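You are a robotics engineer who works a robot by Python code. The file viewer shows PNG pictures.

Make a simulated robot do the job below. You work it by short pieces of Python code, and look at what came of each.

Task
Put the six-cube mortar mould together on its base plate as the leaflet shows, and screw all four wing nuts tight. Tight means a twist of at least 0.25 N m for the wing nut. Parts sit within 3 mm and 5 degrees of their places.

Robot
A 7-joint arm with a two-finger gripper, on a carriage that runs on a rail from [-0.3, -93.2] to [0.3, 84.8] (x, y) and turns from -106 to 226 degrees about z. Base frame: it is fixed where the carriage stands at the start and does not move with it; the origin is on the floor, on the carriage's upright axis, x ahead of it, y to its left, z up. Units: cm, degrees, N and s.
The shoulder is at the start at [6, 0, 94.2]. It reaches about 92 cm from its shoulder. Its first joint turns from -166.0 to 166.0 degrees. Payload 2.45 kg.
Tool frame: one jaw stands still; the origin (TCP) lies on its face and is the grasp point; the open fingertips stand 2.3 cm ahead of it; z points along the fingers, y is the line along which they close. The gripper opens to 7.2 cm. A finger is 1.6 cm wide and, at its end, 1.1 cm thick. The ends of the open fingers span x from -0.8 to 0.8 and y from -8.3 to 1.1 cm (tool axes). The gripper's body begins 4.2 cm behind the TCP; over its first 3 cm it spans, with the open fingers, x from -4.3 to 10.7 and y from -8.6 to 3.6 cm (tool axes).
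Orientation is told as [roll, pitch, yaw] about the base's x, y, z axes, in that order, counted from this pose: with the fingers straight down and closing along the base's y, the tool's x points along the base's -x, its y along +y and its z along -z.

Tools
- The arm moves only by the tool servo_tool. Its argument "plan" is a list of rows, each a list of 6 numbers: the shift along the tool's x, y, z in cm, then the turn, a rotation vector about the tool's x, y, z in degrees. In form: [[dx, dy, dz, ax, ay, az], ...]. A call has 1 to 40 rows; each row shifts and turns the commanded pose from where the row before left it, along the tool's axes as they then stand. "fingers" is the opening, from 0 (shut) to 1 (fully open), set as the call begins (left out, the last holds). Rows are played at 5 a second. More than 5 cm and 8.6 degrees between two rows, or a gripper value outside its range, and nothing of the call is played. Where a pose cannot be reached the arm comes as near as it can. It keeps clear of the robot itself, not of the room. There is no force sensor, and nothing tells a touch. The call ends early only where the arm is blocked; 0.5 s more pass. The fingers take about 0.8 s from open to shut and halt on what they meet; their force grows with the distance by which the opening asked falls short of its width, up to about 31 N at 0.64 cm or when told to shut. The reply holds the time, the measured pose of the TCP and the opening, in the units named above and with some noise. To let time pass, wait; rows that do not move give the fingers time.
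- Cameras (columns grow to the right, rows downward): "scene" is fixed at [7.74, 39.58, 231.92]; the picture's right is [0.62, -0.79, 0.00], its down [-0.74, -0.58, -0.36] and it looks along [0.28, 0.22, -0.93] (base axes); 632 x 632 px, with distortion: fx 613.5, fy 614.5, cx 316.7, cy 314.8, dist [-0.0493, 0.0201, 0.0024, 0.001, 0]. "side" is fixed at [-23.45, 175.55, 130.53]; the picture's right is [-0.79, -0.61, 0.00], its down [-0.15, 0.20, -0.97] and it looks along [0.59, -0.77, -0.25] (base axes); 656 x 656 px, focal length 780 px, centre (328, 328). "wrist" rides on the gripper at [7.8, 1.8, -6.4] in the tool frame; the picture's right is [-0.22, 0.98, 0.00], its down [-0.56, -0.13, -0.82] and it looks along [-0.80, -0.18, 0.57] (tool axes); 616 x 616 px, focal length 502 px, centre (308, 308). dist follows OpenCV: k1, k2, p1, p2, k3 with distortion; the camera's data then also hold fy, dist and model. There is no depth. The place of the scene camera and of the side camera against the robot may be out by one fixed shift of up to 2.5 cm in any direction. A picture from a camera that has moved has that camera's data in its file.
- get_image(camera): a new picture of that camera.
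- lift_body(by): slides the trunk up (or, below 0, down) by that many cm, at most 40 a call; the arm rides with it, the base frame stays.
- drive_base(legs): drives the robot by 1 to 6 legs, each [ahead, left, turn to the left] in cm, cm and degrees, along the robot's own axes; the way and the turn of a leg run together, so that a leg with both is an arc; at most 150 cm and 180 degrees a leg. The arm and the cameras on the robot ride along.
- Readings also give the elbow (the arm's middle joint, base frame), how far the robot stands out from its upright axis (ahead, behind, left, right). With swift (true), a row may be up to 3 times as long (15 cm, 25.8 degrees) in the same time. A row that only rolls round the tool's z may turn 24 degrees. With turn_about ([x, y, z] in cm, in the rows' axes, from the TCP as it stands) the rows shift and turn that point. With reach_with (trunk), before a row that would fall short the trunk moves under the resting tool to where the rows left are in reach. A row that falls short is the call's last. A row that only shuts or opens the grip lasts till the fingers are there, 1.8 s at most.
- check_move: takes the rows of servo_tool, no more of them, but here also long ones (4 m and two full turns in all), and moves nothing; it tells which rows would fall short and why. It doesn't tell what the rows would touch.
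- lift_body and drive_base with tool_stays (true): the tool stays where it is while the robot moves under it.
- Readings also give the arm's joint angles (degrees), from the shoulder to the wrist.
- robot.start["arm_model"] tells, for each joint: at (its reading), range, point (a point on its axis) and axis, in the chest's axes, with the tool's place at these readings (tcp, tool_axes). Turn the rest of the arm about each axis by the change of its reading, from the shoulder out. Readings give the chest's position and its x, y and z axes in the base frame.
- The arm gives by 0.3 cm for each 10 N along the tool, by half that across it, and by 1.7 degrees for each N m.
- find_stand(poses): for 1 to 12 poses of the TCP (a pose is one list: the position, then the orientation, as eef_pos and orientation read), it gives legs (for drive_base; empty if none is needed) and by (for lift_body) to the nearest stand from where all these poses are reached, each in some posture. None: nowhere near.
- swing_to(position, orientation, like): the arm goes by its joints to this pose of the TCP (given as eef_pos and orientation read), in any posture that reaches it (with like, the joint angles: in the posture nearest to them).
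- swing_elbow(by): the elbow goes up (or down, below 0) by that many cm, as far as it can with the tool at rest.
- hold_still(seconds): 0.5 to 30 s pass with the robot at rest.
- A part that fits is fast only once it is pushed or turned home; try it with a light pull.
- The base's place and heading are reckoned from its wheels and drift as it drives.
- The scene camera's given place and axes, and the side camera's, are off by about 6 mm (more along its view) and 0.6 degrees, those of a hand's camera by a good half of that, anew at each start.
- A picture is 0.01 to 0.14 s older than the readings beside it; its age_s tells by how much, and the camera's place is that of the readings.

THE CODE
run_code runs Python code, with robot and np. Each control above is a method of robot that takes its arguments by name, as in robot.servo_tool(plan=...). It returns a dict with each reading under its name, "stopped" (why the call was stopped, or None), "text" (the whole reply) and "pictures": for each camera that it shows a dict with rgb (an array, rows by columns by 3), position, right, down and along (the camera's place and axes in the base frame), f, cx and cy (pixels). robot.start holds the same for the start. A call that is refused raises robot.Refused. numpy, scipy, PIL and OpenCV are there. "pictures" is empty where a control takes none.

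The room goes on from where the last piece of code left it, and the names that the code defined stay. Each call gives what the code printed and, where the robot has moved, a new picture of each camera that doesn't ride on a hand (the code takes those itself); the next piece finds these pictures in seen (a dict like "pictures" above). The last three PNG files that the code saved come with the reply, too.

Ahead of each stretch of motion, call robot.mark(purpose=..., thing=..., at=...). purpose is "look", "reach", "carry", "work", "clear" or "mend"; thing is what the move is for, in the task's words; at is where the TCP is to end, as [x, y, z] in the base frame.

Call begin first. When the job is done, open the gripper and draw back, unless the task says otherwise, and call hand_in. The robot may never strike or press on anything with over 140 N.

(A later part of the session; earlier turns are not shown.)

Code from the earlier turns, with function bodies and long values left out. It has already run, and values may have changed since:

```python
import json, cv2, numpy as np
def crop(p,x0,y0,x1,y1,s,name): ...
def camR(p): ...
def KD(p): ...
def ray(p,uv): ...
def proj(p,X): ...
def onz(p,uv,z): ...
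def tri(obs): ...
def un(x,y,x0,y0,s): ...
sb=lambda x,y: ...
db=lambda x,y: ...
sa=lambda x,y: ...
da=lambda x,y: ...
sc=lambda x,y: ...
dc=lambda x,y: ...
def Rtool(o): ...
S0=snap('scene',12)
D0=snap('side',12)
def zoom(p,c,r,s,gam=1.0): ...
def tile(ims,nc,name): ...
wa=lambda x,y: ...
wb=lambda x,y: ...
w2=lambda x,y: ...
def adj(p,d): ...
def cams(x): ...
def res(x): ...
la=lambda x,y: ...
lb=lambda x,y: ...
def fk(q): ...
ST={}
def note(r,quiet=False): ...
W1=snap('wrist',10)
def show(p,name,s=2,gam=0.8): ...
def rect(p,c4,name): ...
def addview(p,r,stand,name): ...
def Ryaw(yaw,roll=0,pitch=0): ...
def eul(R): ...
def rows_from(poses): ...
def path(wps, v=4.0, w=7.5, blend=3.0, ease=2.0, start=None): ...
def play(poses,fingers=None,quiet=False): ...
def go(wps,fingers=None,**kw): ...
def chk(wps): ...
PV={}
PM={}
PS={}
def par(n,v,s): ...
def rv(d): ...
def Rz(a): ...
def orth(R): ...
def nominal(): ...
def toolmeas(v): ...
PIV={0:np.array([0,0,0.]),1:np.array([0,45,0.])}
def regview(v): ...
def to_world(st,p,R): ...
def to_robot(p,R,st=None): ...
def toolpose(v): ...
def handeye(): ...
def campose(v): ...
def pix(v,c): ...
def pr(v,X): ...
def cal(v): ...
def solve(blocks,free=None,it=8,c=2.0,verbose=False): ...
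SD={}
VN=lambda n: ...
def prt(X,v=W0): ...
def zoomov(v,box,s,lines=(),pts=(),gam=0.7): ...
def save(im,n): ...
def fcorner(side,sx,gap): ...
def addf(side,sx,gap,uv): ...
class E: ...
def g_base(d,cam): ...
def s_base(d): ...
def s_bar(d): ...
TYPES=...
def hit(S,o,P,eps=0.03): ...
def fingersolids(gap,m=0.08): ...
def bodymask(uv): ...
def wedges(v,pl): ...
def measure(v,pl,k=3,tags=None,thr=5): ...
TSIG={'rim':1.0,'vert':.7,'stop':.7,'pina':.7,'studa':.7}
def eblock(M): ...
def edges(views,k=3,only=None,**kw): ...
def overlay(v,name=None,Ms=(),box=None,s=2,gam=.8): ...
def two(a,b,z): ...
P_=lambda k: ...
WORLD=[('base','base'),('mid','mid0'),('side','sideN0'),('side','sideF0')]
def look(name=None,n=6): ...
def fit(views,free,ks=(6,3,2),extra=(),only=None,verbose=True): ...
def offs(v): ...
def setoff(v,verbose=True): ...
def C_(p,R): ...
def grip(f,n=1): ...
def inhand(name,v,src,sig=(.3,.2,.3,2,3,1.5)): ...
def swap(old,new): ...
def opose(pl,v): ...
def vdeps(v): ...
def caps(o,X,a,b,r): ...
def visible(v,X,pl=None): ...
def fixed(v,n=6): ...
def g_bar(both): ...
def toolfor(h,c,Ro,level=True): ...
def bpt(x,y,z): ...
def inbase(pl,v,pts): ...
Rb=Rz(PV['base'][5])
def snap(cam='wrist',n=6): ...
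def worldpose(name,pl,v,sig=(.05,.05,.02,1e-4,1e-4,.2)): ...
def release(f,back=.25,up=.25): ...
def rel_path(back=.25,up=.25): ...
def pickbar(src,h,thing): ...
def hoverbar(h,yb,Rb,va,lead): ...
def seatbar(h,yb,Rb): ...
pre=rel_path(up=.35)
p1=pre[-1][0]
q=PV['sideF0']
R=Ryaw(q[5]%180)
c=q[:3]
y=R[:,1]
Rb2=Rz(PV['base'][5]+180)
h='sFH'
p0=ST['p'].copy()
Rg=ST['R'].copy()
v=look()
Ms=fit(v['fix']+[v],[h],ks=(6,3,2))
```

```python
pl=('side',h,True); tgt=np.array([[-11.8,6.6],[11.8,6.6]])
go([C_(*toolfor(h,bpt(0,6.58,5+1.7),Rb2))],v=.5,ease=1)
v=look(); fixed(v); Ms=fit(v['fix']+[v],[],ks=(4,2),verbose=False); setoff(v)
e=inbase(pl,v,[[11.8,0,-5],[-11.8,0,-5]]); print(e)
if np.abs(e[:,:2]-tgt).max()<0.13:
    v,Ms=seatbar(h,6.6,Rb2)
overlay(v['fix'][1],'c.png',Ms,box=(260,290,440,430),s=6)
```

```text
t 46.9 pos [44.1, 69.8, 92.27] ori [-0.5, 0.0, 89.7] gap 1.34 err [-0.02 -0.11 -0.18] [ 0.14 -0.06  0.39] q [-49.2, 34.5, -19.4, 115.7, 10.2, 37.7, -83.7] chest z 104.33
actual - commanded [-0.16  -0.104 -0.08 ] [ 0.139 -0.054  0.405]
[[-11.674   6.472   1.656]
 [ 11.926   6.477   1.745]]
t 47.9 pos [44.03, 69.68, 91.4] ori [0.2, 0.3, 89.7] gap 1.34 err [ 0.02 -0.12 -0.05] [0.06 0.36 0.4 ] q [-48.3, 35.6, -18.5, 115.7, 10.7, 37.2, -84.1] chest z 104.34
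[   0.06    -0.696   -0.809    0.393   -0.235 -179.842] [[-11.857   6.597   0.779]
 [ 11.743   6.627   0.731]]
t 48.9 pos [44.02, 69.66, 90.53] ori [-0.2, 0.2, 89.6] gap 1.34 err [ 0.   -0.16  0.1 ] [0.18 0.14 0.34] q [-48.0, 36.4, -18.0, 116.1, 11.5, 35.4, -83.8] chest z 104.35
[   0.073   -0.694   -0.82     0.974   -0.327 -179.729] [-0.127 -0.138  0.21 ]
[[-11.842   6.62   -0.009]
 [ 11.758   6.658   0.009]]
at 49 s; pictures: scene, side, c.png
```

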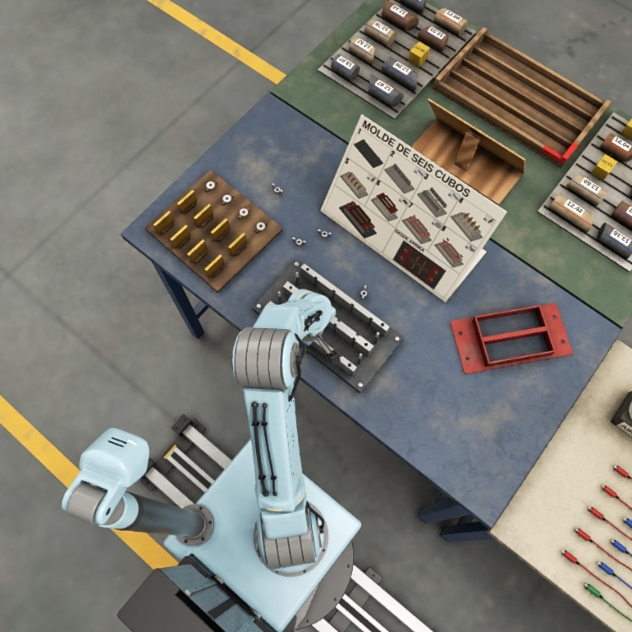

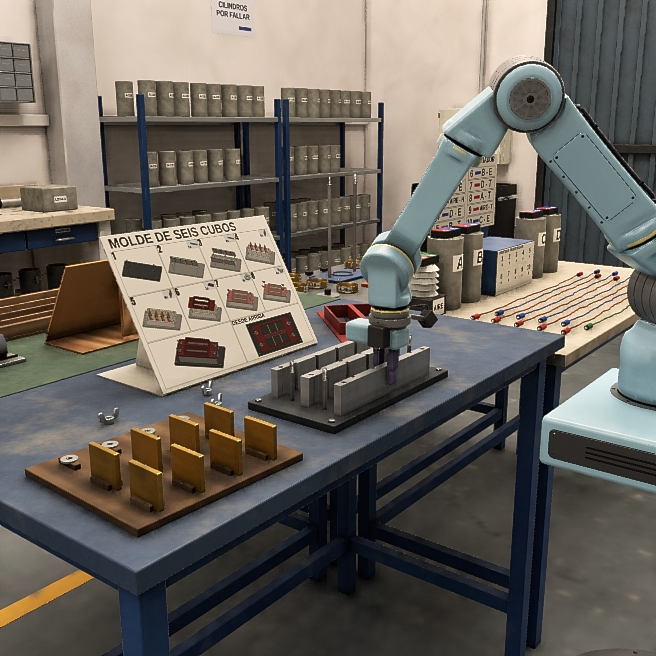

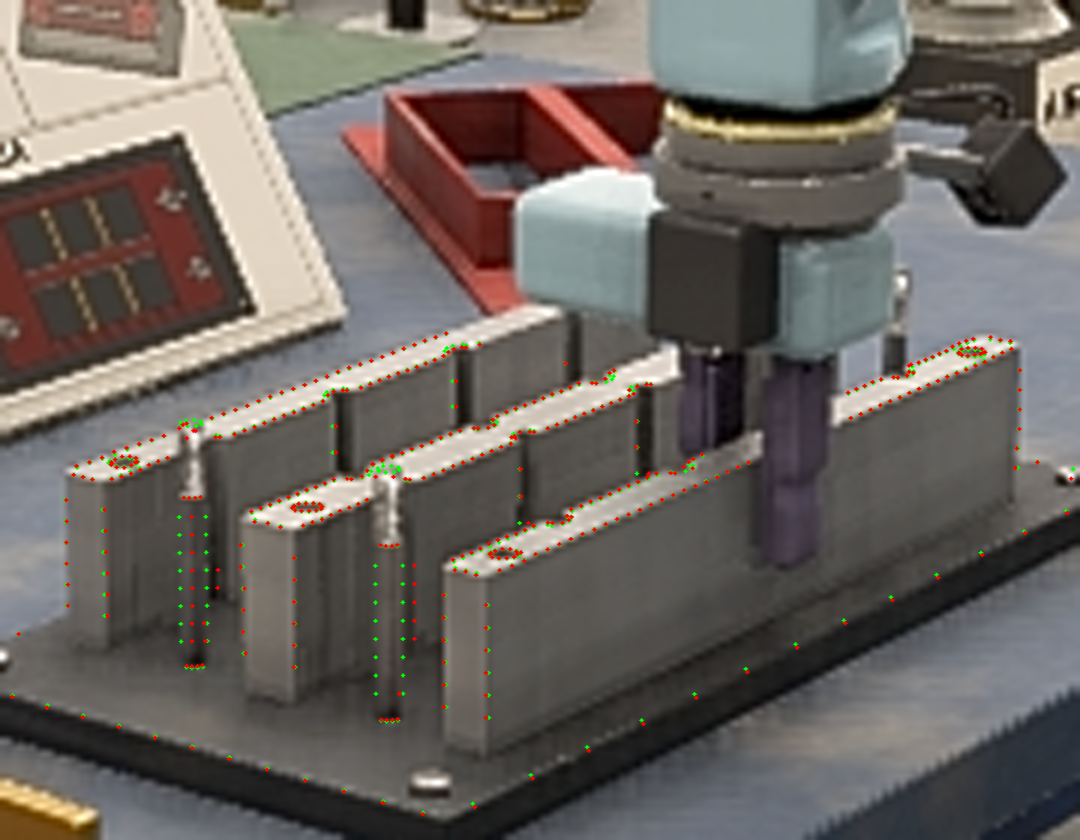

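```python
par('nearP',[*bpt(-.02,6.6,5),0,0,PV['base'][5]+180],[.03,.03,.01,1e-4,1e-4,.1])
def g_plate(d,cam):
    L,W,H=d; e=E(); C=[(L,W),(-L,W),(-L,-W),(L,-W)]
    for i in range(4):
        e.line([*C[i],0],[*C[(i+1)%4],0],14 if i%2==0 else 3,0,'top' if i%2==0 else 'pend',m=1)
        e.line([*C[i],-.3],[*C[i],-H+.3],10,0,'pvert')
        e.line([*C[i],-H],[*C[(i+1)%4],-H],8 if i%2==0 else 3,0,'pbot',m=1)
    return e.out()
TYPES['plate']=(g_plate,lambda d:[('b',[-d[0],-d[1],-d[2]],[d[0],d[1],0])],['dplate']); TSIG.update(pbot=1.0,pend=.6,pvert=.5)
par('dplate',[2.9,.4,5.0],[.1,.03,1e-4])
ends=[((124,378),(198,308)),((207,452),(281,380)),((292,524),(366,452)),((379,601),(453,526)),((242,271),(314,203)),((325,343),(397,272)),((410,414),(483,346)),((498,490),(570,417))]
print(tri([(cal(S0),sa(124,378)),(cal(D0),da(577,391))]),tri([(cal(S0),sa(453,526)),(cal(D0),da(927,166))]))
for i,(a,b) in enumerate(ends):
    par('pl%d'%i,two(onz(cal(S0),sa(*b),91.05),onz(cal(S0),sa(*a),91.05),91.05),[.4,.4,.4,1e-4,1e-4,3])
PL=[('plate','pl%d'%i) for i in range(8)]
for v_ in (S0,D0,W1): v_['world']=v_['world']+PL
WORLD+=PL
xb=[(['pl%d'%i for i in range(8)],lambda:np.diff([PV['pl%d'%i][2] for i in range(8)])/.01)]
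for k in (4,2,2):
    Ms=edges([S0,D0,W1],k,only=['plate'],tags=['top','pend','pvert']); solve([eblock(M) for M in Ms]+xb,free=['dplate']+['pl%d'%i for i in range(8)],it=4,verbose=True)
for n in ['dplate']+['pl%d'%i for i in range(8)]: print(n,PV[n],SD[n])
overlay(D0,'a.png',Ms,box=(15,375,315,545),s=4); overlay(S0,'b.png',Ms,box=(130,150,350,320),s=5); overlay(W1,'c.png',Ms,box=(480,0,616,220),s=5)
```

```text
(array([ 42.599, 120.48 ,  91.194]), [0.1, 0.1]) (array([ 46.885, 101.167,  91.299]), [0.01, 0.01])
it 3 rms 1.6312116979812423 n 1105
it 3 rms 1.0000271440169999 n 1042
it 3 rms 0.9274207081739002 n 1052
dplate [2.842 0.364 5.   ] [0.01  0.005 0.   ]
pl0 [ 45.304 120.471  91.241   0.      0.     -4.018] [0.03  0.019 0.013 0.    0.    0.423]
pl1 [ 44.99  114.067  91.24    0.      0.     -3.448] [0.029 0.02  0.011 0.    0.    0.456]
pl2 [ 44.614 107.682  91.239   0.      0.     -3.677] [0.027 0.02  0.01  0.    0.    0.48 ]
pl3 [ 44.255 101.28   91.237   0.      0.     -3.165] [0.017 0.009 0.009 0.    0.    0.262]
pl4 [ 53.776 120.008  91.236   0.      0.     -3.382] [0.031 0.018 0.01  0.    0.    0.416]
pl5 [ 53.455 113.601  91.234   0.      0.     -3.592] [0.03  0.02  0.01  0.    0.    0.437]
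pl6 [ 53.079 107.236  91.232   0.      0.     -3.915] [0.031 0.022 0.011 0.    0.    0.523]
pl7 [ 52.744 100.813  91.228   0.      0.     -3.108] [0.021 0.01  0.012 0.    0.    0.258]
at 49 s; pictures: a.png, b.png, c.png
```

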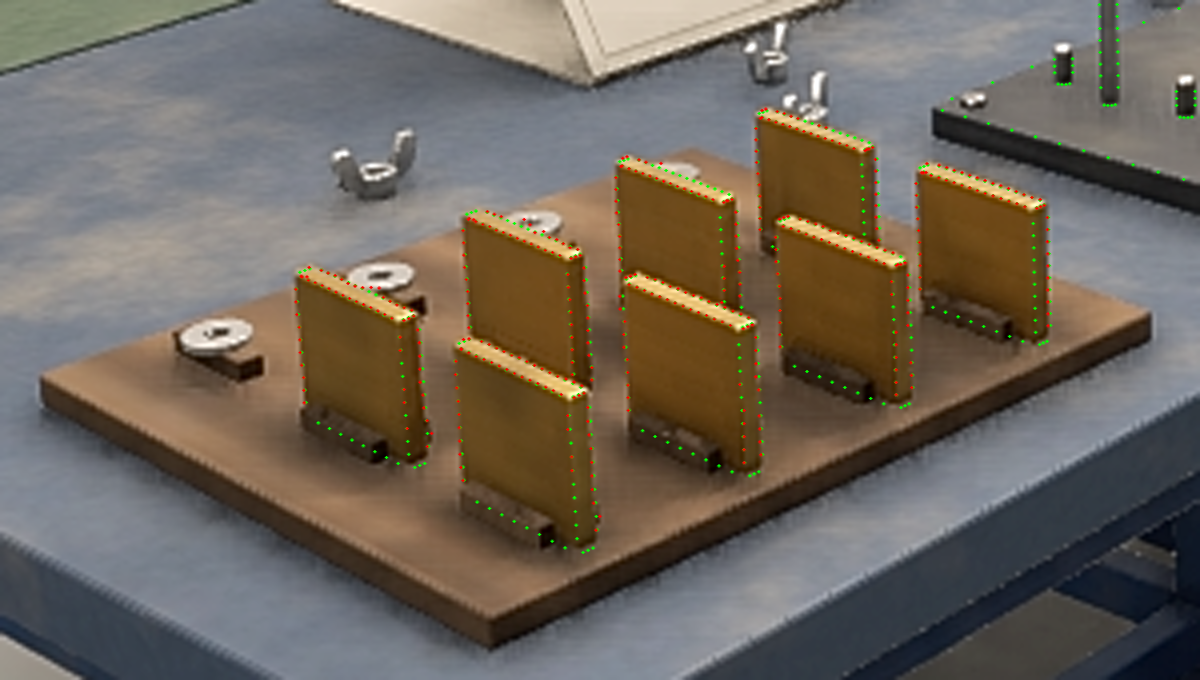

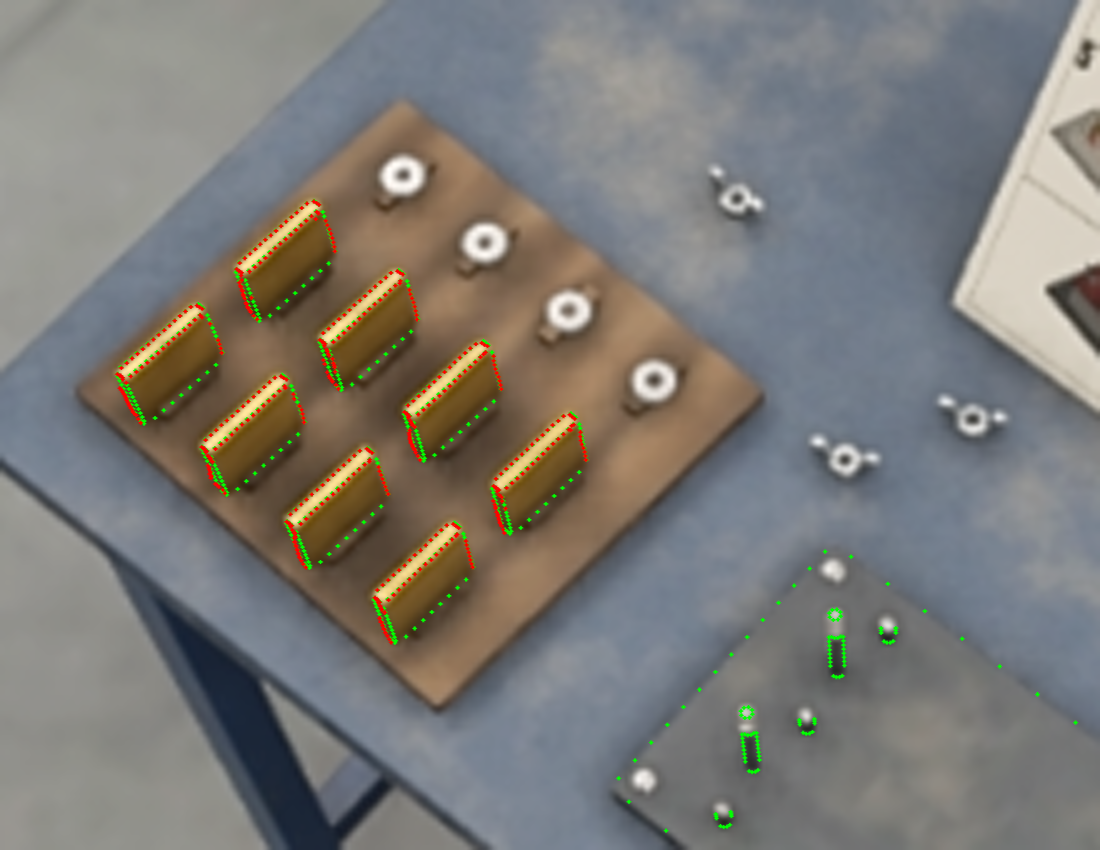

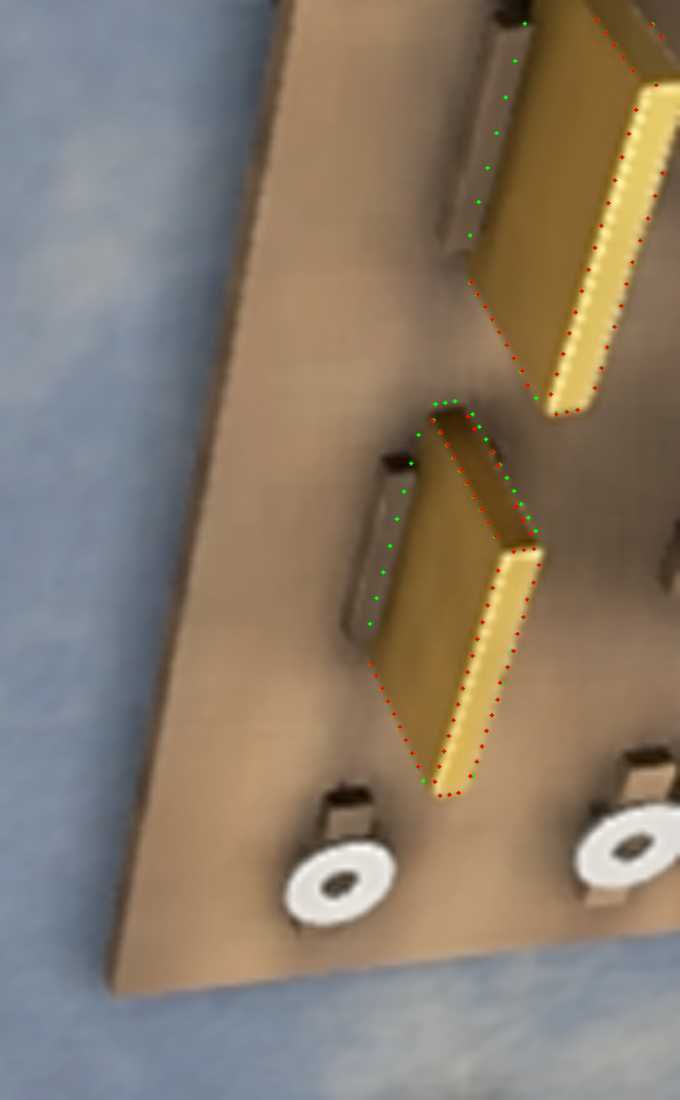

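```python
swap('sFH',('side','nearP'))
robot.mark(purpose='clear',thing='side bar',at=[43.5,68,104])
pre=rel_path(up=.25); p1=pre[-1][0]
play(pre,fingers=0.32)
go([(p1+[0,0,5],ST['R']),([43,67,104],Ryaw(45))],blend=2)
def drive(legs,**kw):
    r0=ST['r']; r=note(robot.drive_base(legs=legs,**kw)); print(r['robot x, y, heading'],r['chest position'],r['chest axes'])
    ST['stand']+=1; s=ST['stand']; par('st%d'%s,np.zeros(3),[.5,.7,.5]); PIV[s]=np.array([*r['chest position'][:2],0.])
    ST['p']=np.array(r['eef_pos'],float); ST['R']=Rtool(r['orientation']); return r
robot.mark(purpose='reach',thing='brass plate',at=[44.3,101.6,91.4])
drive([[0.1,34,0]])
v=look(); fixed(v); st='st%d'%ST['stand']
overlay(v,'b.png')
```

```text
t 50.0 pos [43.83, 69.69, 90.62] ori [-0.2, 0.3, 89.6] gap 2.29 err [ 0.06 -0.13 -0.06] [0.08 0.14 0.34] q [-48.2, 36.3, -18.0, 116.4, 11.5, 35.1, -83.4] chest z 104.34
t 52.2 pos [42.95, 66.85, 103.88] ori [0.1, -0.2, 45.1] gap 2.29 err [-0.05 -0.15 -0.12] [ 0.21 -0.07  0.1 ] q [-61.8, 22.4, -37.9, 114.3, 3.0, 57.2, -47.1] chest z 104.27
t 54.7 pos [43.08, 101.35, 103.9] ori [0.1, -0.1, 45.1] gap 2.29 q [-63.0, 23.0, -39.7, 114.2, 4.0, 57.6, -48.5] stopped None
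[0.23, 79.13, -0.6] [0.28, 79.0, 104.23] [[0.9999, -0.0112, 0.0001], [0.0112, 0.9999, -0.0001], [-0.0001, 0.0001, 1.0]]
at 55 s; pictures: scene, side, b.png
```

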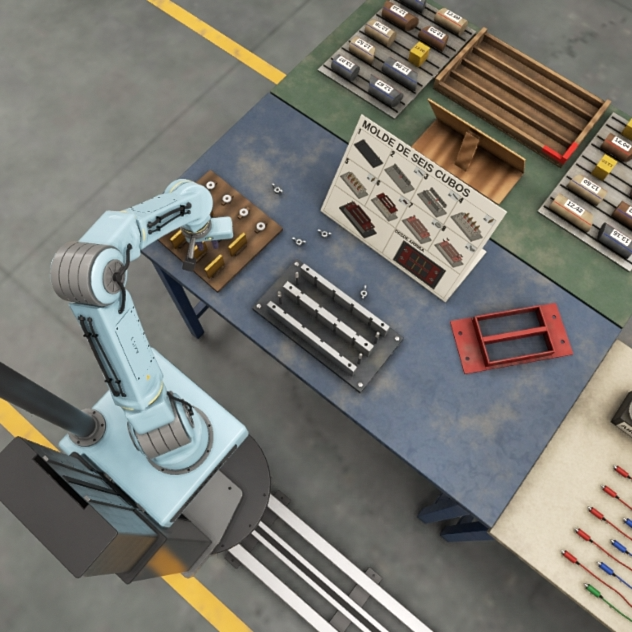

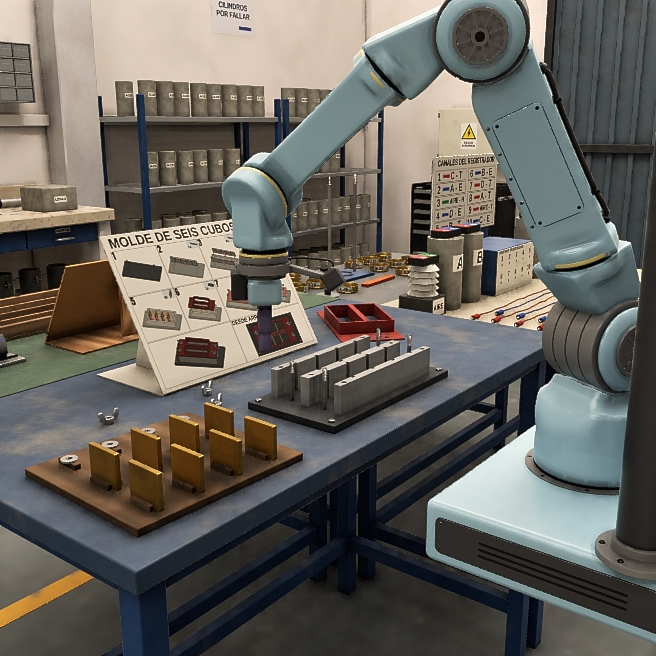

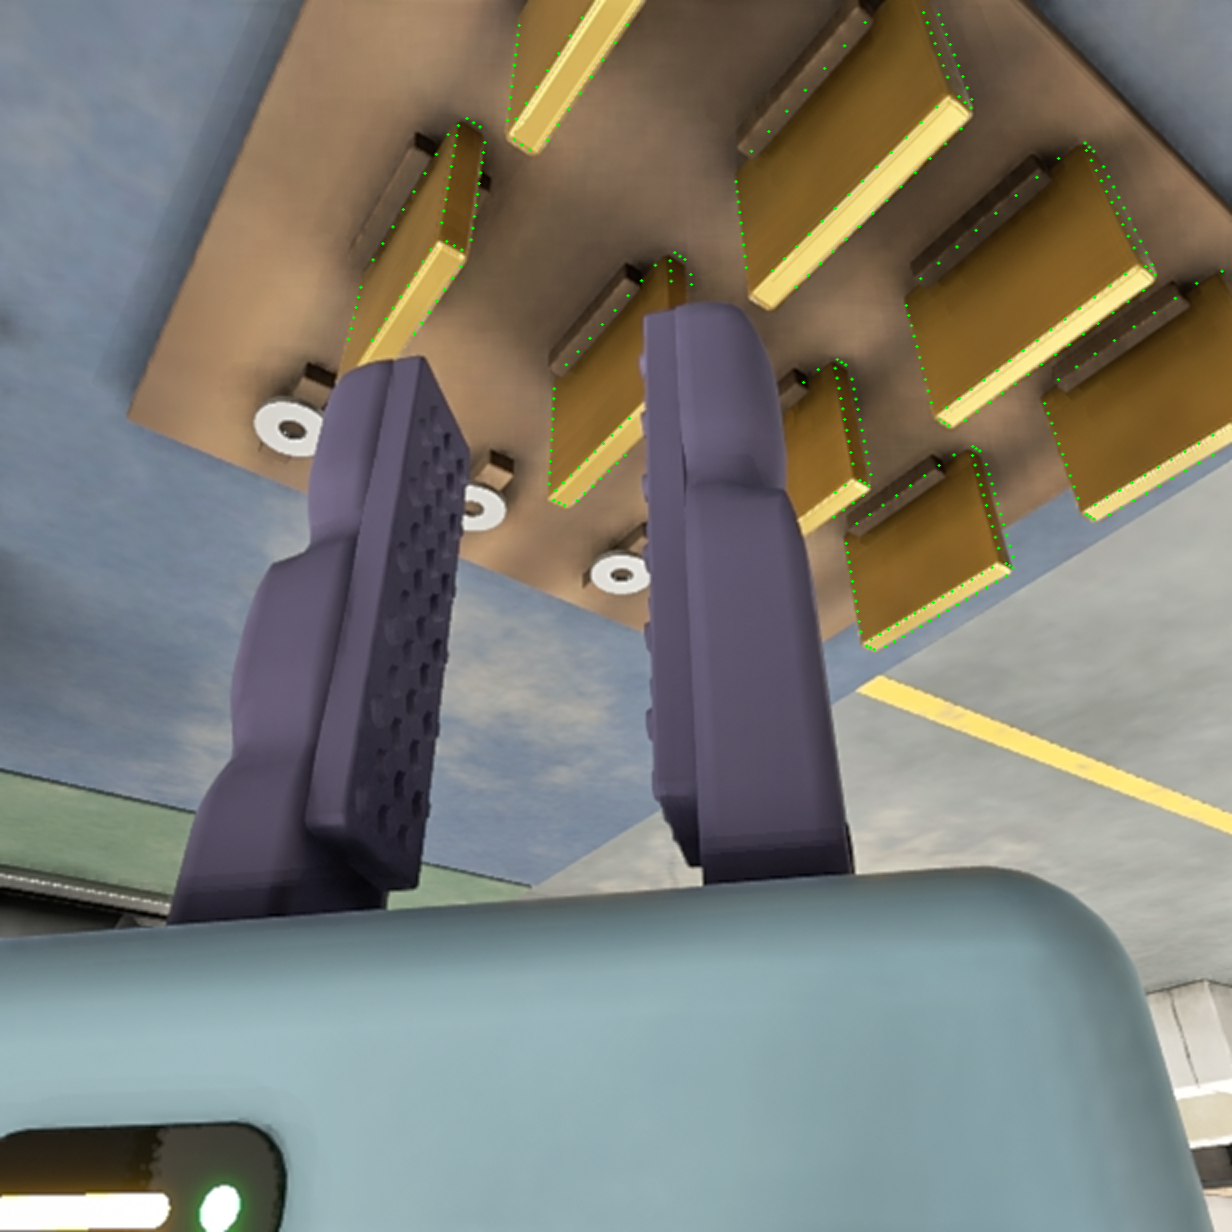

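```python
vr=v; pln=['pl%d'%i for i in range(8)]
for k in (5,3,2):
    Ms=edges([S0,D0,W1,vr],k,only=['plate'],tags=['top','pend','pvert']); solve([eblock(M) for M in Ms]+xb,free=['dplate',st,'v'+vr['name']]+pln,it=4,verbose=True)
for n in ['dplate',st]+pln: print(n,PV[n],SD[n])
tile([zoomov(vr,(190,50,270,150),9),zoomov(vr,(430,0,510,100),9),overlay(vr,None,Ms,box=(190,50,270,150),s=9),overlay(vr,None,Ms,box=(430,0,510,100),s=9)],2,'a.png')
```

```text
it 3 rms 1.5301385585426908 n 1440
it 3 rms 1.19023714681223 n 1387
it 3 rms 0.9068851199639758 n 1376
dplate [2.838 0.356 5.   ] [0.005 0.002 0.   ]
st2 [-0.103 -0.005 -0.022] [0.073 0.096 0.101]
pl0 [ 45.303 120.471  91.24    0.      0.     -3.819] [0.018 0.013 0.01  0.    0.    0.338]
pl1 [ 44.961 114.075  91.239   0.      0.     -3.325] [0.015 0.011 0.009 0.    0.    0.234]
pl2 [ 44.591 107.691  91.237   0.      0.     -3.275] [0.015 0.01  0.009 0.    0.    0.201]
pl3 [ 44.264 101.282  91.234   0.      0.     -3.026] [0.015 0.008 0.009 0.    0.    0.194]
pl4 [ 53.807 119.999  91.231   0.      0.     -3.168] [0.018 0.014 0.009 0.    0.    0.255]
pl5 [ 53.467 113.598  91.228   0.      0.     -3.488] [0.017 0.016 0.01  0.    0.    0.391]
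pl6 [ 53.108 107.216  91.225   0.      0.     -3.25 ] [0.02  0.011 0.01  0.    0.    0.267]
pl7 [ 52.759 100.815  91.224   0.      0.     -3.431] [0.017 0.008 0.012 0.    0.    0.168]
at 55 s; pictures: a.png
```

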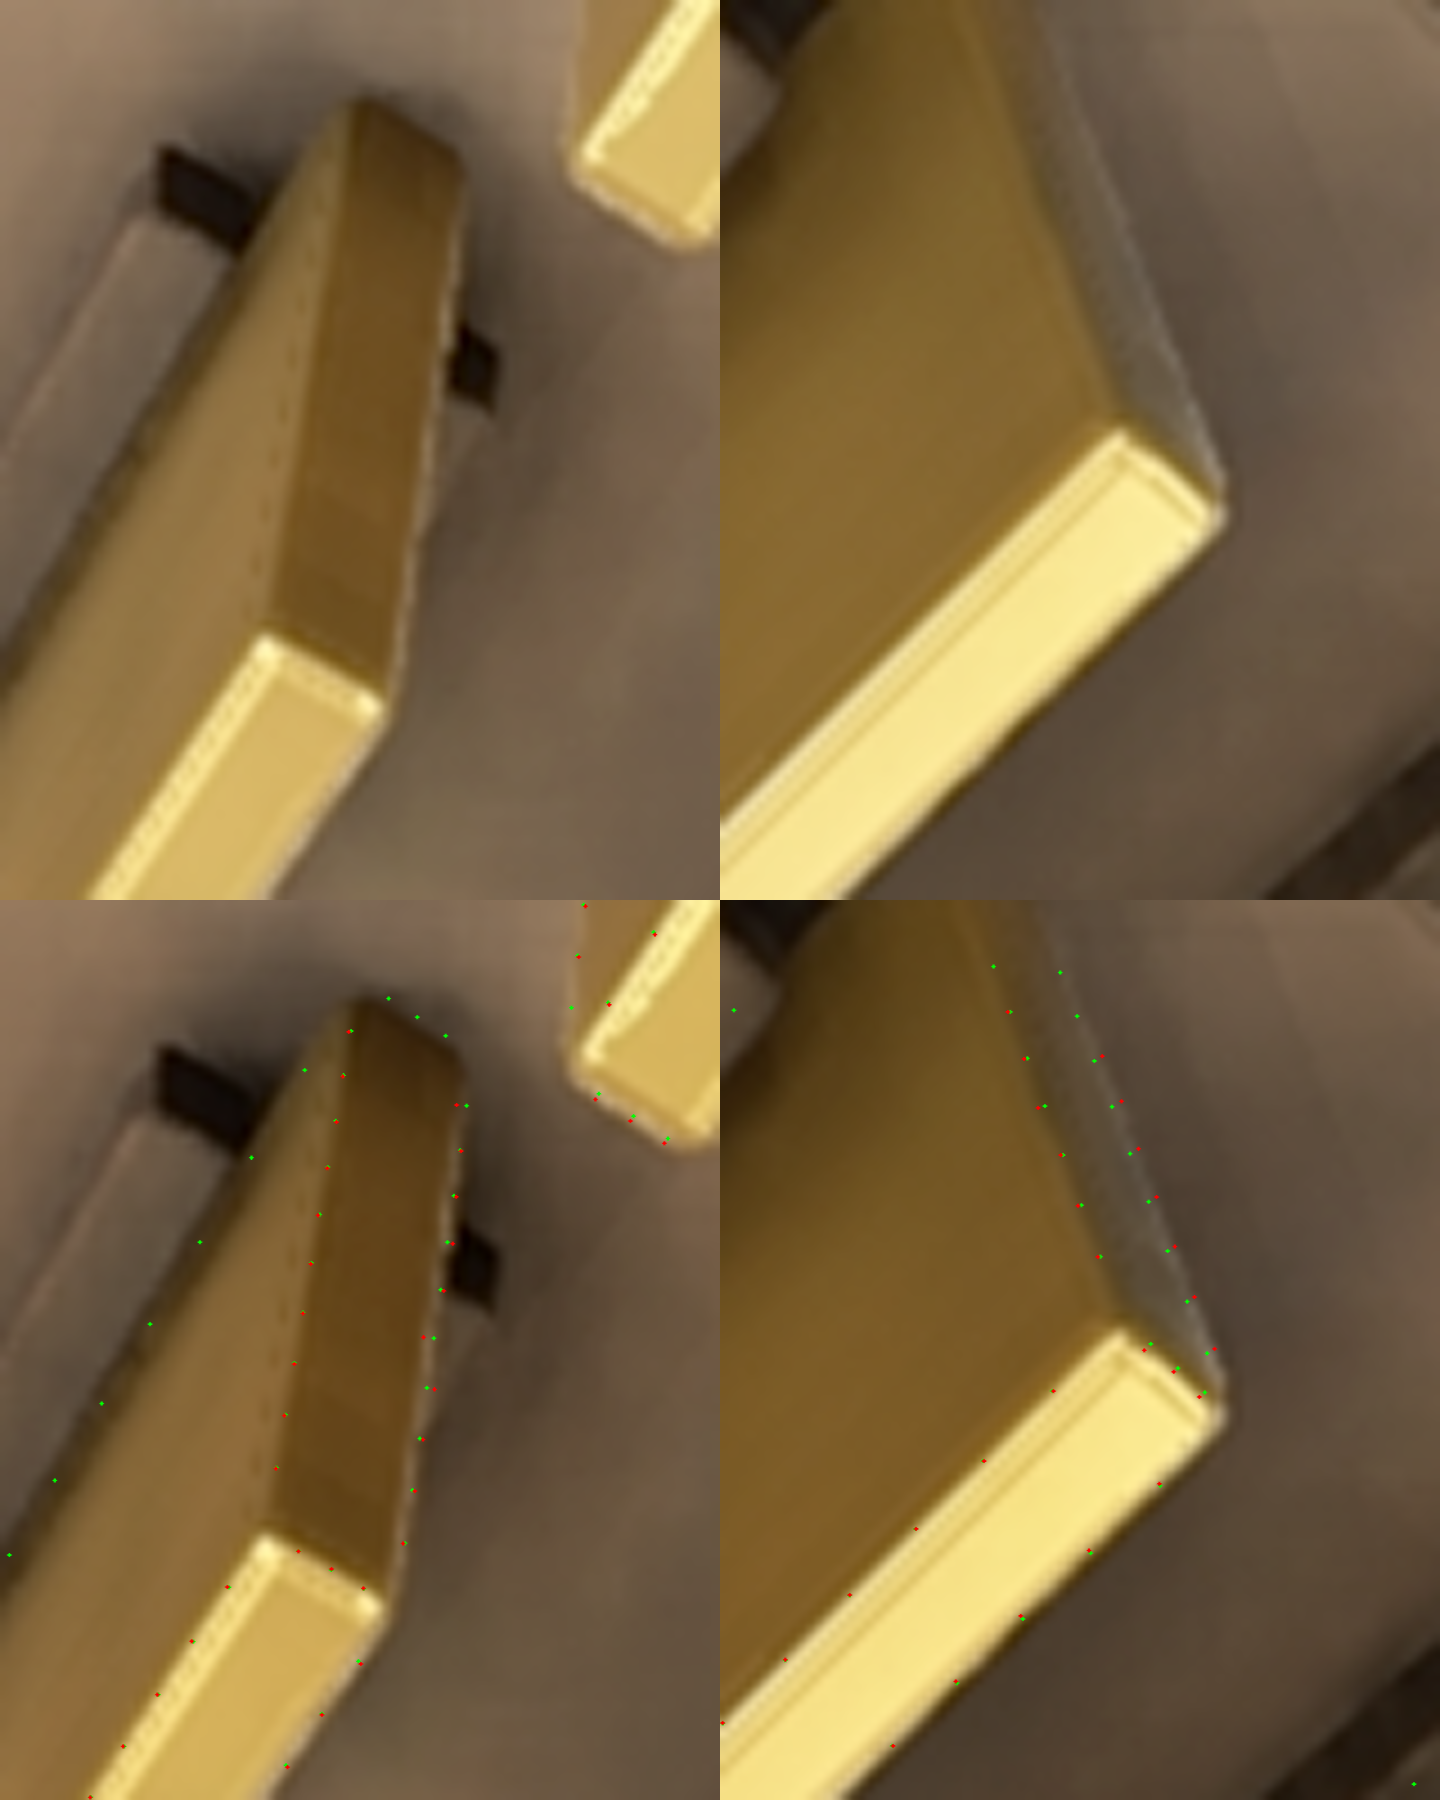

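```python
def g_plate(d,cam):
    L,W,H,c=d; e=E(); ex,ey,ez=np.eye(3)
    def edge(a,b,n1,n2,n,tag,both=None,m=1):
        a=np.array(a,float); b=np.array(b,float); w_=cam-(a+b)/2; f1=n1@w_>0; f2=n2@w_>0; fc=(n1+n2)@w_>0
        if f1 and f2:
            if both is None: tag='x'; o=-c*(n1+n2)/2
            else: o=-c*n2
        elif f1: o=-c*n1 if fc else -c*n2
        elif f2: o=-c*n2 if fc else -c*n1
        else: o=-c*n2; tag='x'
        e.line(a+o,b+o,n,0,tag,m=m)
    for s in (1,-1):
        edge([L-.2,s*W,0],[-L+.2,s*W,0],s*ey,ez,16,'top',1); edge([s*L,W-.1,0],[s*L,-W+.1,0],s*ex,ez,4,'pend',1,.5)
        edge([L-.2,s*W,-H],[-L+.2,s*W,-H],s*ey,-ez,10,'pbot'); edge([s*L,W-.1,-H],[s*L,-W+.1,-H],s*ex,-ez,3,'pbot',None,.5)
        for t in (1,-1): edge([s*L,t*W,-.2],[s*L,t*W,-H+.2],s*ex,t*ey,14,'pvert')
    return e.out()
TYPES['plate']=(g_plate,lambda d:[('b',[-d[0]+.05,-d[1]+.05,-d[2]+.05],[d[0]-.05,d[1]-.05,-.05])],['dplate'])
par('dplate',[2.86,.38,5.0,.08],[.1,.03,1e-4,.03])
_measure=measure
def measure(v,pl,k=3,tags=None,thr=5):
    if tags is None:
        tags=[t for t in set(wedges(v,pl)[3]) if t!='x' and not (t=='pbot' and len(pl)<3)]
    return _measure(v,pl,k,tags,thr)
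for k in (3,2,2):
    Ms=edges([W1,vr],k,only=['plate']); Mf=edges([S0,D0],k,only=['plate']); solve([eblock(M) for M in Ms]+[eblock(M)[:2]+(.1,) for M in Mf]+xb,free=['dplate',st,'v'+vr['name']]+pln,it=4,verbose=True)
for n in ['dplate',st]+pln: print(n,PV[n],SD[n])
for n in pln: PM[n]=PV[n].copy(); PS[n]=np.array([.15,.1,.03,1e-4,1e-4,1])
setoff(vr)
def preplate(n,z=4.0):
    q=PV[n]; R=Ryaw(q[5]); return q[:3]+.85*R[:,1]+[0,0,z],R
p,R=preplate('pl3')
go([C_(p+[0,0,2],Ryaw(3)),C_(p,R)],blend=1.5)
v=look(); Ms=fit([vr,v],['pl3',st],ks=(6,3,2)); setoff(v); overlay(v,'a.png',Ms)
```

```text
it 3 rms 1.0641839321099102 n 1542
it 3 rms 0.7572210144745639 n 1522
it 3 rms 0.7438607899872762 n 1528
dplate [2.855 0.355 5.    0.035] [0.009 0.003 0.    0.013]
st2 [-0.062 -0.025  0.   ] [0.076 0.103 0.11 ]
pl0 [ 45.327 120.451  91.259   0.      0.     -3.443] [0.028 0.021 0.018 0.    0.    0.497]
pl1 [ 44.978 114.063  91.259   0.      0.     -3.365] [0.022 0.015 0.017 0.    0.    0.282]
pl2 [ 44.601 107.68   91.26    0.      0.     -3.448] [0.02  0.012 0.017 0.    0.    0.215]
pl3 [ 44.282 101.281  91.259   0.      0.     -3.097] [0.019 0.009 0.017 0.    0.    0.231]
pl4 [ 53.832 119.983  91.257   0.      0.     -2.969] [0.027 0.022 0.017 0.    0.    0.319]
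pl5 [ 53.5   113.591  91.257   0.      0.     -3.147] [0.025 0.025 0.018 0.    0.    0.685]
pl6 [ 53.13  107.2    91.256   0.      0.     -3.004] [0.026 0.015 0.018 0.    0.    0.326]
pl7 [ 52.778 100.814  91.255   0.      0.     -3.566] [0.021 0.01  0.02  0.    0.    0.18 ]
actual - commanded [ 0.002 -0.102  0.082] [ 0.019 -0.039  0.045]
t 57.0 pos [44.43, 102.17, 95.07] ori [0.1, 0.0, -2.9] gap 2.29 err [ 0.04 -0.09 -0.11] [ 0.12 -0.04  0.24] q [-65.8, 37.2, -46.0, 116.4, 26.5, 50.3, -15.8] chest z 104.23
it 4 rms 0.9835888918545929 n 551
pl3 [ 44.32  101.271  91.265   0.      0.     -2.966] [0.016 0.007 0.022 0.    0.    0.127]
st2 [-0.003 -0.061  0.053] [0.044 0.059 0.06 ]
vW22 [-0.022 -0.007  0.016  0.056  0.004 -0.019] [0.037 0.036 0.015 0.039 0.048 0.059]
vW23 [ 0.022  0.007 -0.002 -0.066  0.017  0.021] [0.037 0.036 0.015 0.035 0.062 0.059]
{'base': (9, 13, 0.54), 'farP': (33, 33, 0.53), 'pl2': (46, 46, 1.0), 'pl3': (38, 42, 0.9), 'pl6': (68, 68, 0.83)}
actual - commanded [-0.004 -0.071 -0.039] [0.037 0.004 0.24 ]
at 57 s; pictures: scene, side, a.png
```

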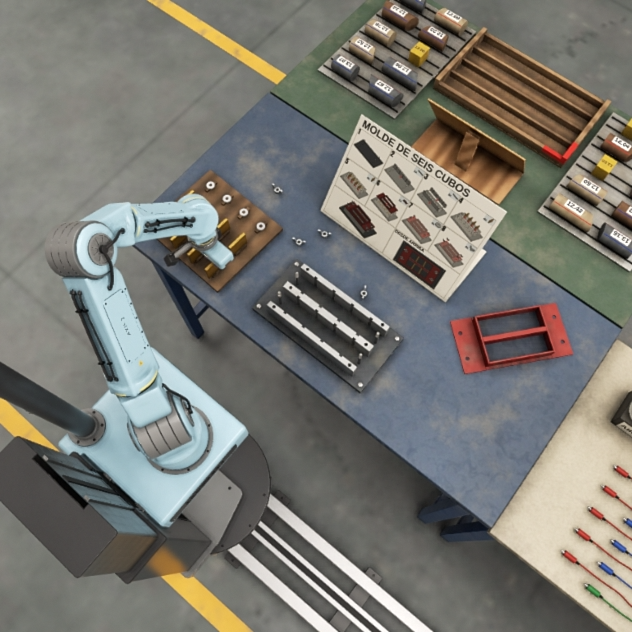

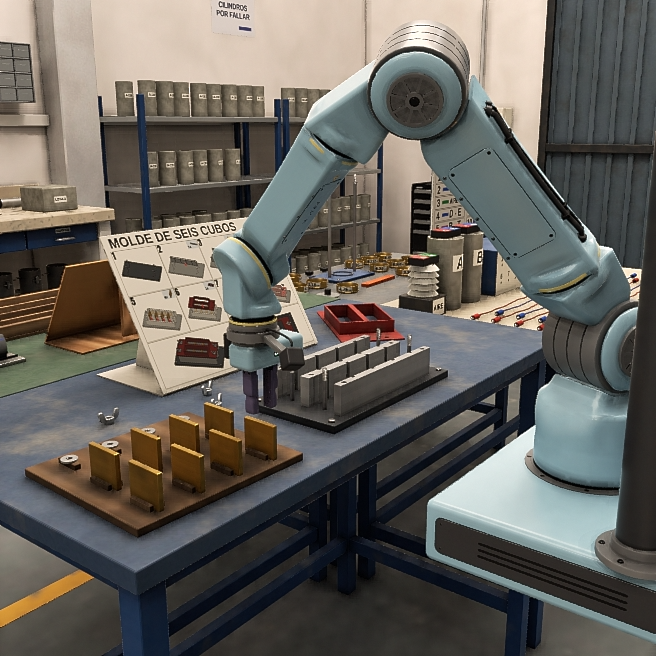

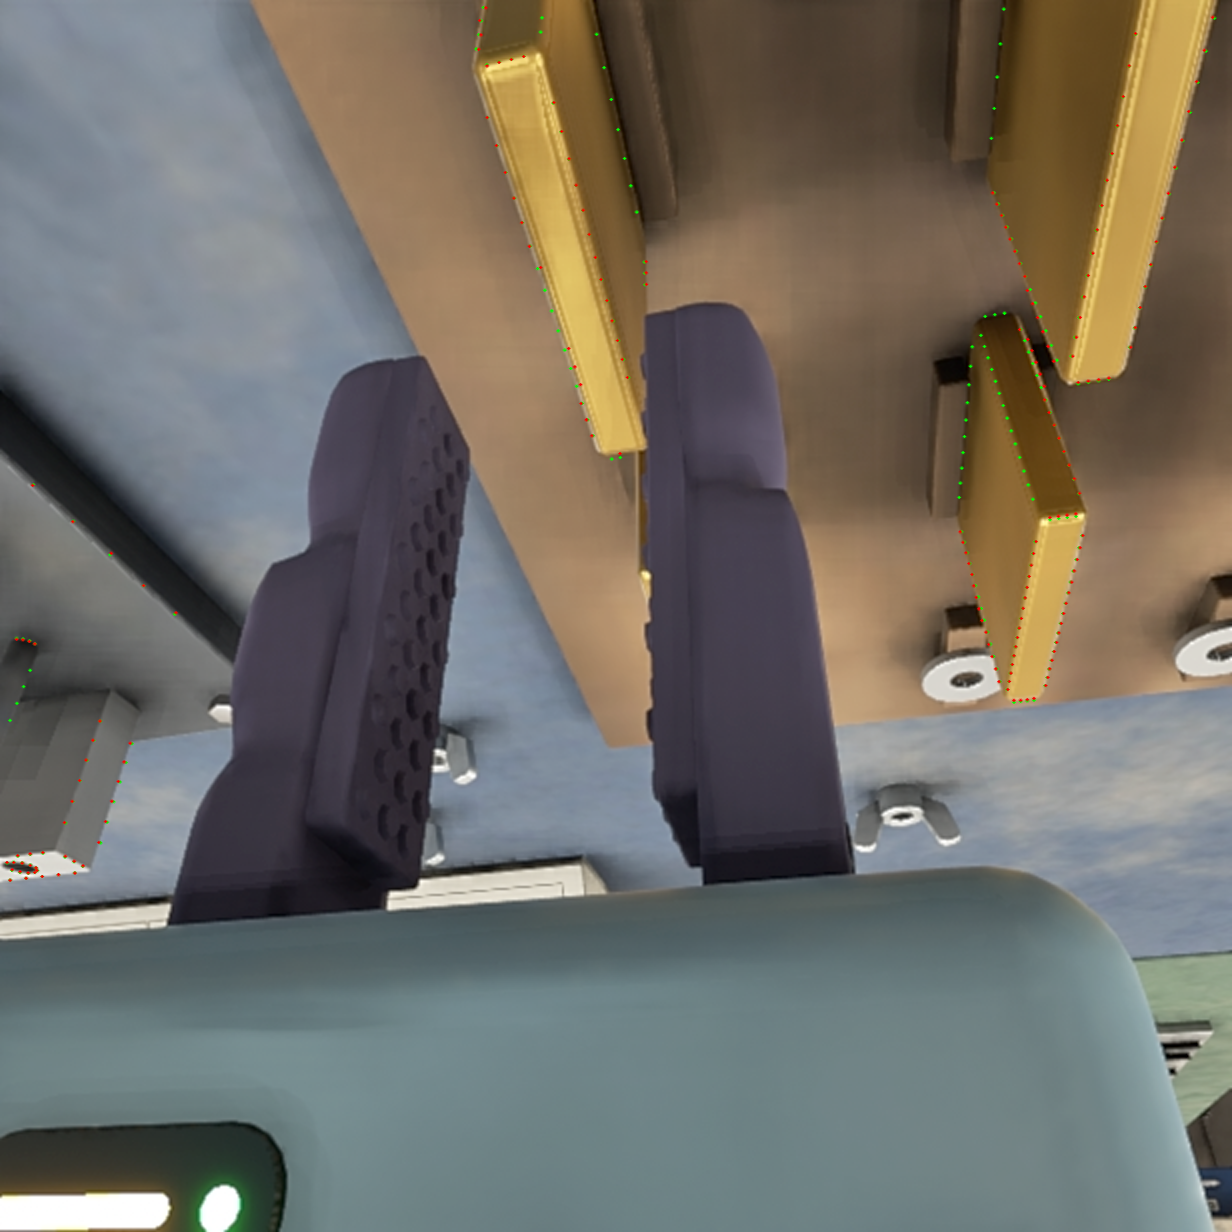

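```python
def pickplate(n):
    q=PV[n]; R=Ryaw(q[5]); c=q[:3]; y=R[:,1]
    go([C_(c+.72*y+[0,0,0.8],R),C_(c+.42*y+[0,0,-.3],R)],v=3,blend=0.8)
    v=look(); fit([v],[n],ks=(5,3,2),verbose=False); setoff(v)
    h=n+'H'; inhand(h,v,('plate',n),sig=(.1,.05,.1,1,1,.5)); print('in hand',PV[h])
    if abs(PV[h][0])>.35 or not -.7<PV[h][1]<-.25: raise Exception('off')
    grip(0); swap(n,('plate',h,True)); PV[h][1]=PM[h][1]=-PV['dplate'][1]; PV[h][5]=PM[h][5]=0.05
    return h,v
h,vg=pickplate('pl3')
def slot(row,i): return (np.array([-1.5,-.5,.5,1.5])[i]*5.8-.01, -3.4 if row=='far' else 3.4)
xs,ys=slot('far',0)
robot.mark(purpose='carry',thing='brass plate',at=list(map(float,bpt(xs+.36,ys,4.7))))
Rp=Rz(PV['base'][5]-90); p0=ST['p'].copy(); Rg=ST['R'].copy()
go([(p0+[0,0,5],Rg),C_(*toolfor(h,bpt(22,2,5+8.6),Rp)),C_(*toolfor(h,bpt(xs+1,ys,5+8.6),Rp)),C_(*toolfor(h,bpt(xs,ys,5+7.0),Rp))],blend=2)
va=look(); fixed(va); Ms=fit([vr,vg]+va['fix']+[va],[h,st],ks=(6,3,2)); setoff(va); overlay(va,'a.png',Ms)
print(inbase(('plate',h,True),va,[[2.85,0,-5],[-2.85,0,-5]]))
```

```text
t 58.1 pos [44.28, 101.74, 90.98] ori [0.1, 0.0, -3.0] gap 2.29 err [-0.09 -0.04 -0.02] [ 0.14 -0.    0.26] q [-61.9, 40.8, -41.2, 118.0, 33.3, 44.1, -18.8] chest z 104.23
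actual - commanded [ 0.01  -0.074  0.027] [ 0.213 -0.019  0.328]
in hand [ 0.076 -0.429 -0.239 -0.177  0.013 -0.136]
t 58.8 pos [44.27, 101.71, 90.97] ori [0.1, 0.0, -3.0] gap 0.8 err [-0.1  -0.07 -0.03] [ 0.14 -0.    0.26] q [-61.8, 40.8, -41.2, 118.1, 33.3, 44.0, -18.8] chest z 104.23
t 62.3 pos [54.7, 61.39, 98.25] ori [-0.2, -0.1, -0.6] gap 0.8 err [0.12 0.04 0.05] [-0.16 -0.1   0.  ] q [-9.0, 40.0, -42.3, 100.4, 16.6, 61.4, -64.1] chest z 104.18
it 4 rms 0.8132662371507244 n 2387
pl3H [ 0.091 -0.374 -0.23   0.398  1.286 -0.13 ] [0.02  0.011 0.034 0.153 0.351 0.183]
st2 [-0.001 -0.07   0.039] [0.031 0.047 0.043]
vW22 [-0.041  0.01   0.008  0.078 -0.014 -0.024] [0.033 0.03  0.014 0.038 0.047 0.048]
vW24 [ 0.061  0.008 -0.027  0.089 -0.053  0.092] [0.032 0.029 0.009 0.056 0.046 0.049]
vW25 [-0.02  -0.018 -0.01   0.01  -0.035 -0.02 ] [0.037 0.031 0.013 0.061 0.066 0.057]
{'base': (36, 39, 0.85), 'midP': (3, 3, 0.16), 'farP': (55, 57, 0.29), 'pl3H': (43, 45, 0.48)}
actual - commanded [ 0.135 -0.008  0.047] [-0.122 -0.251 -0.018]
[[-8.689 -6.264  6.963]
 [-8.635 -0.565  7.066]]
at 62 s; pictures: scene, side, a.png
```

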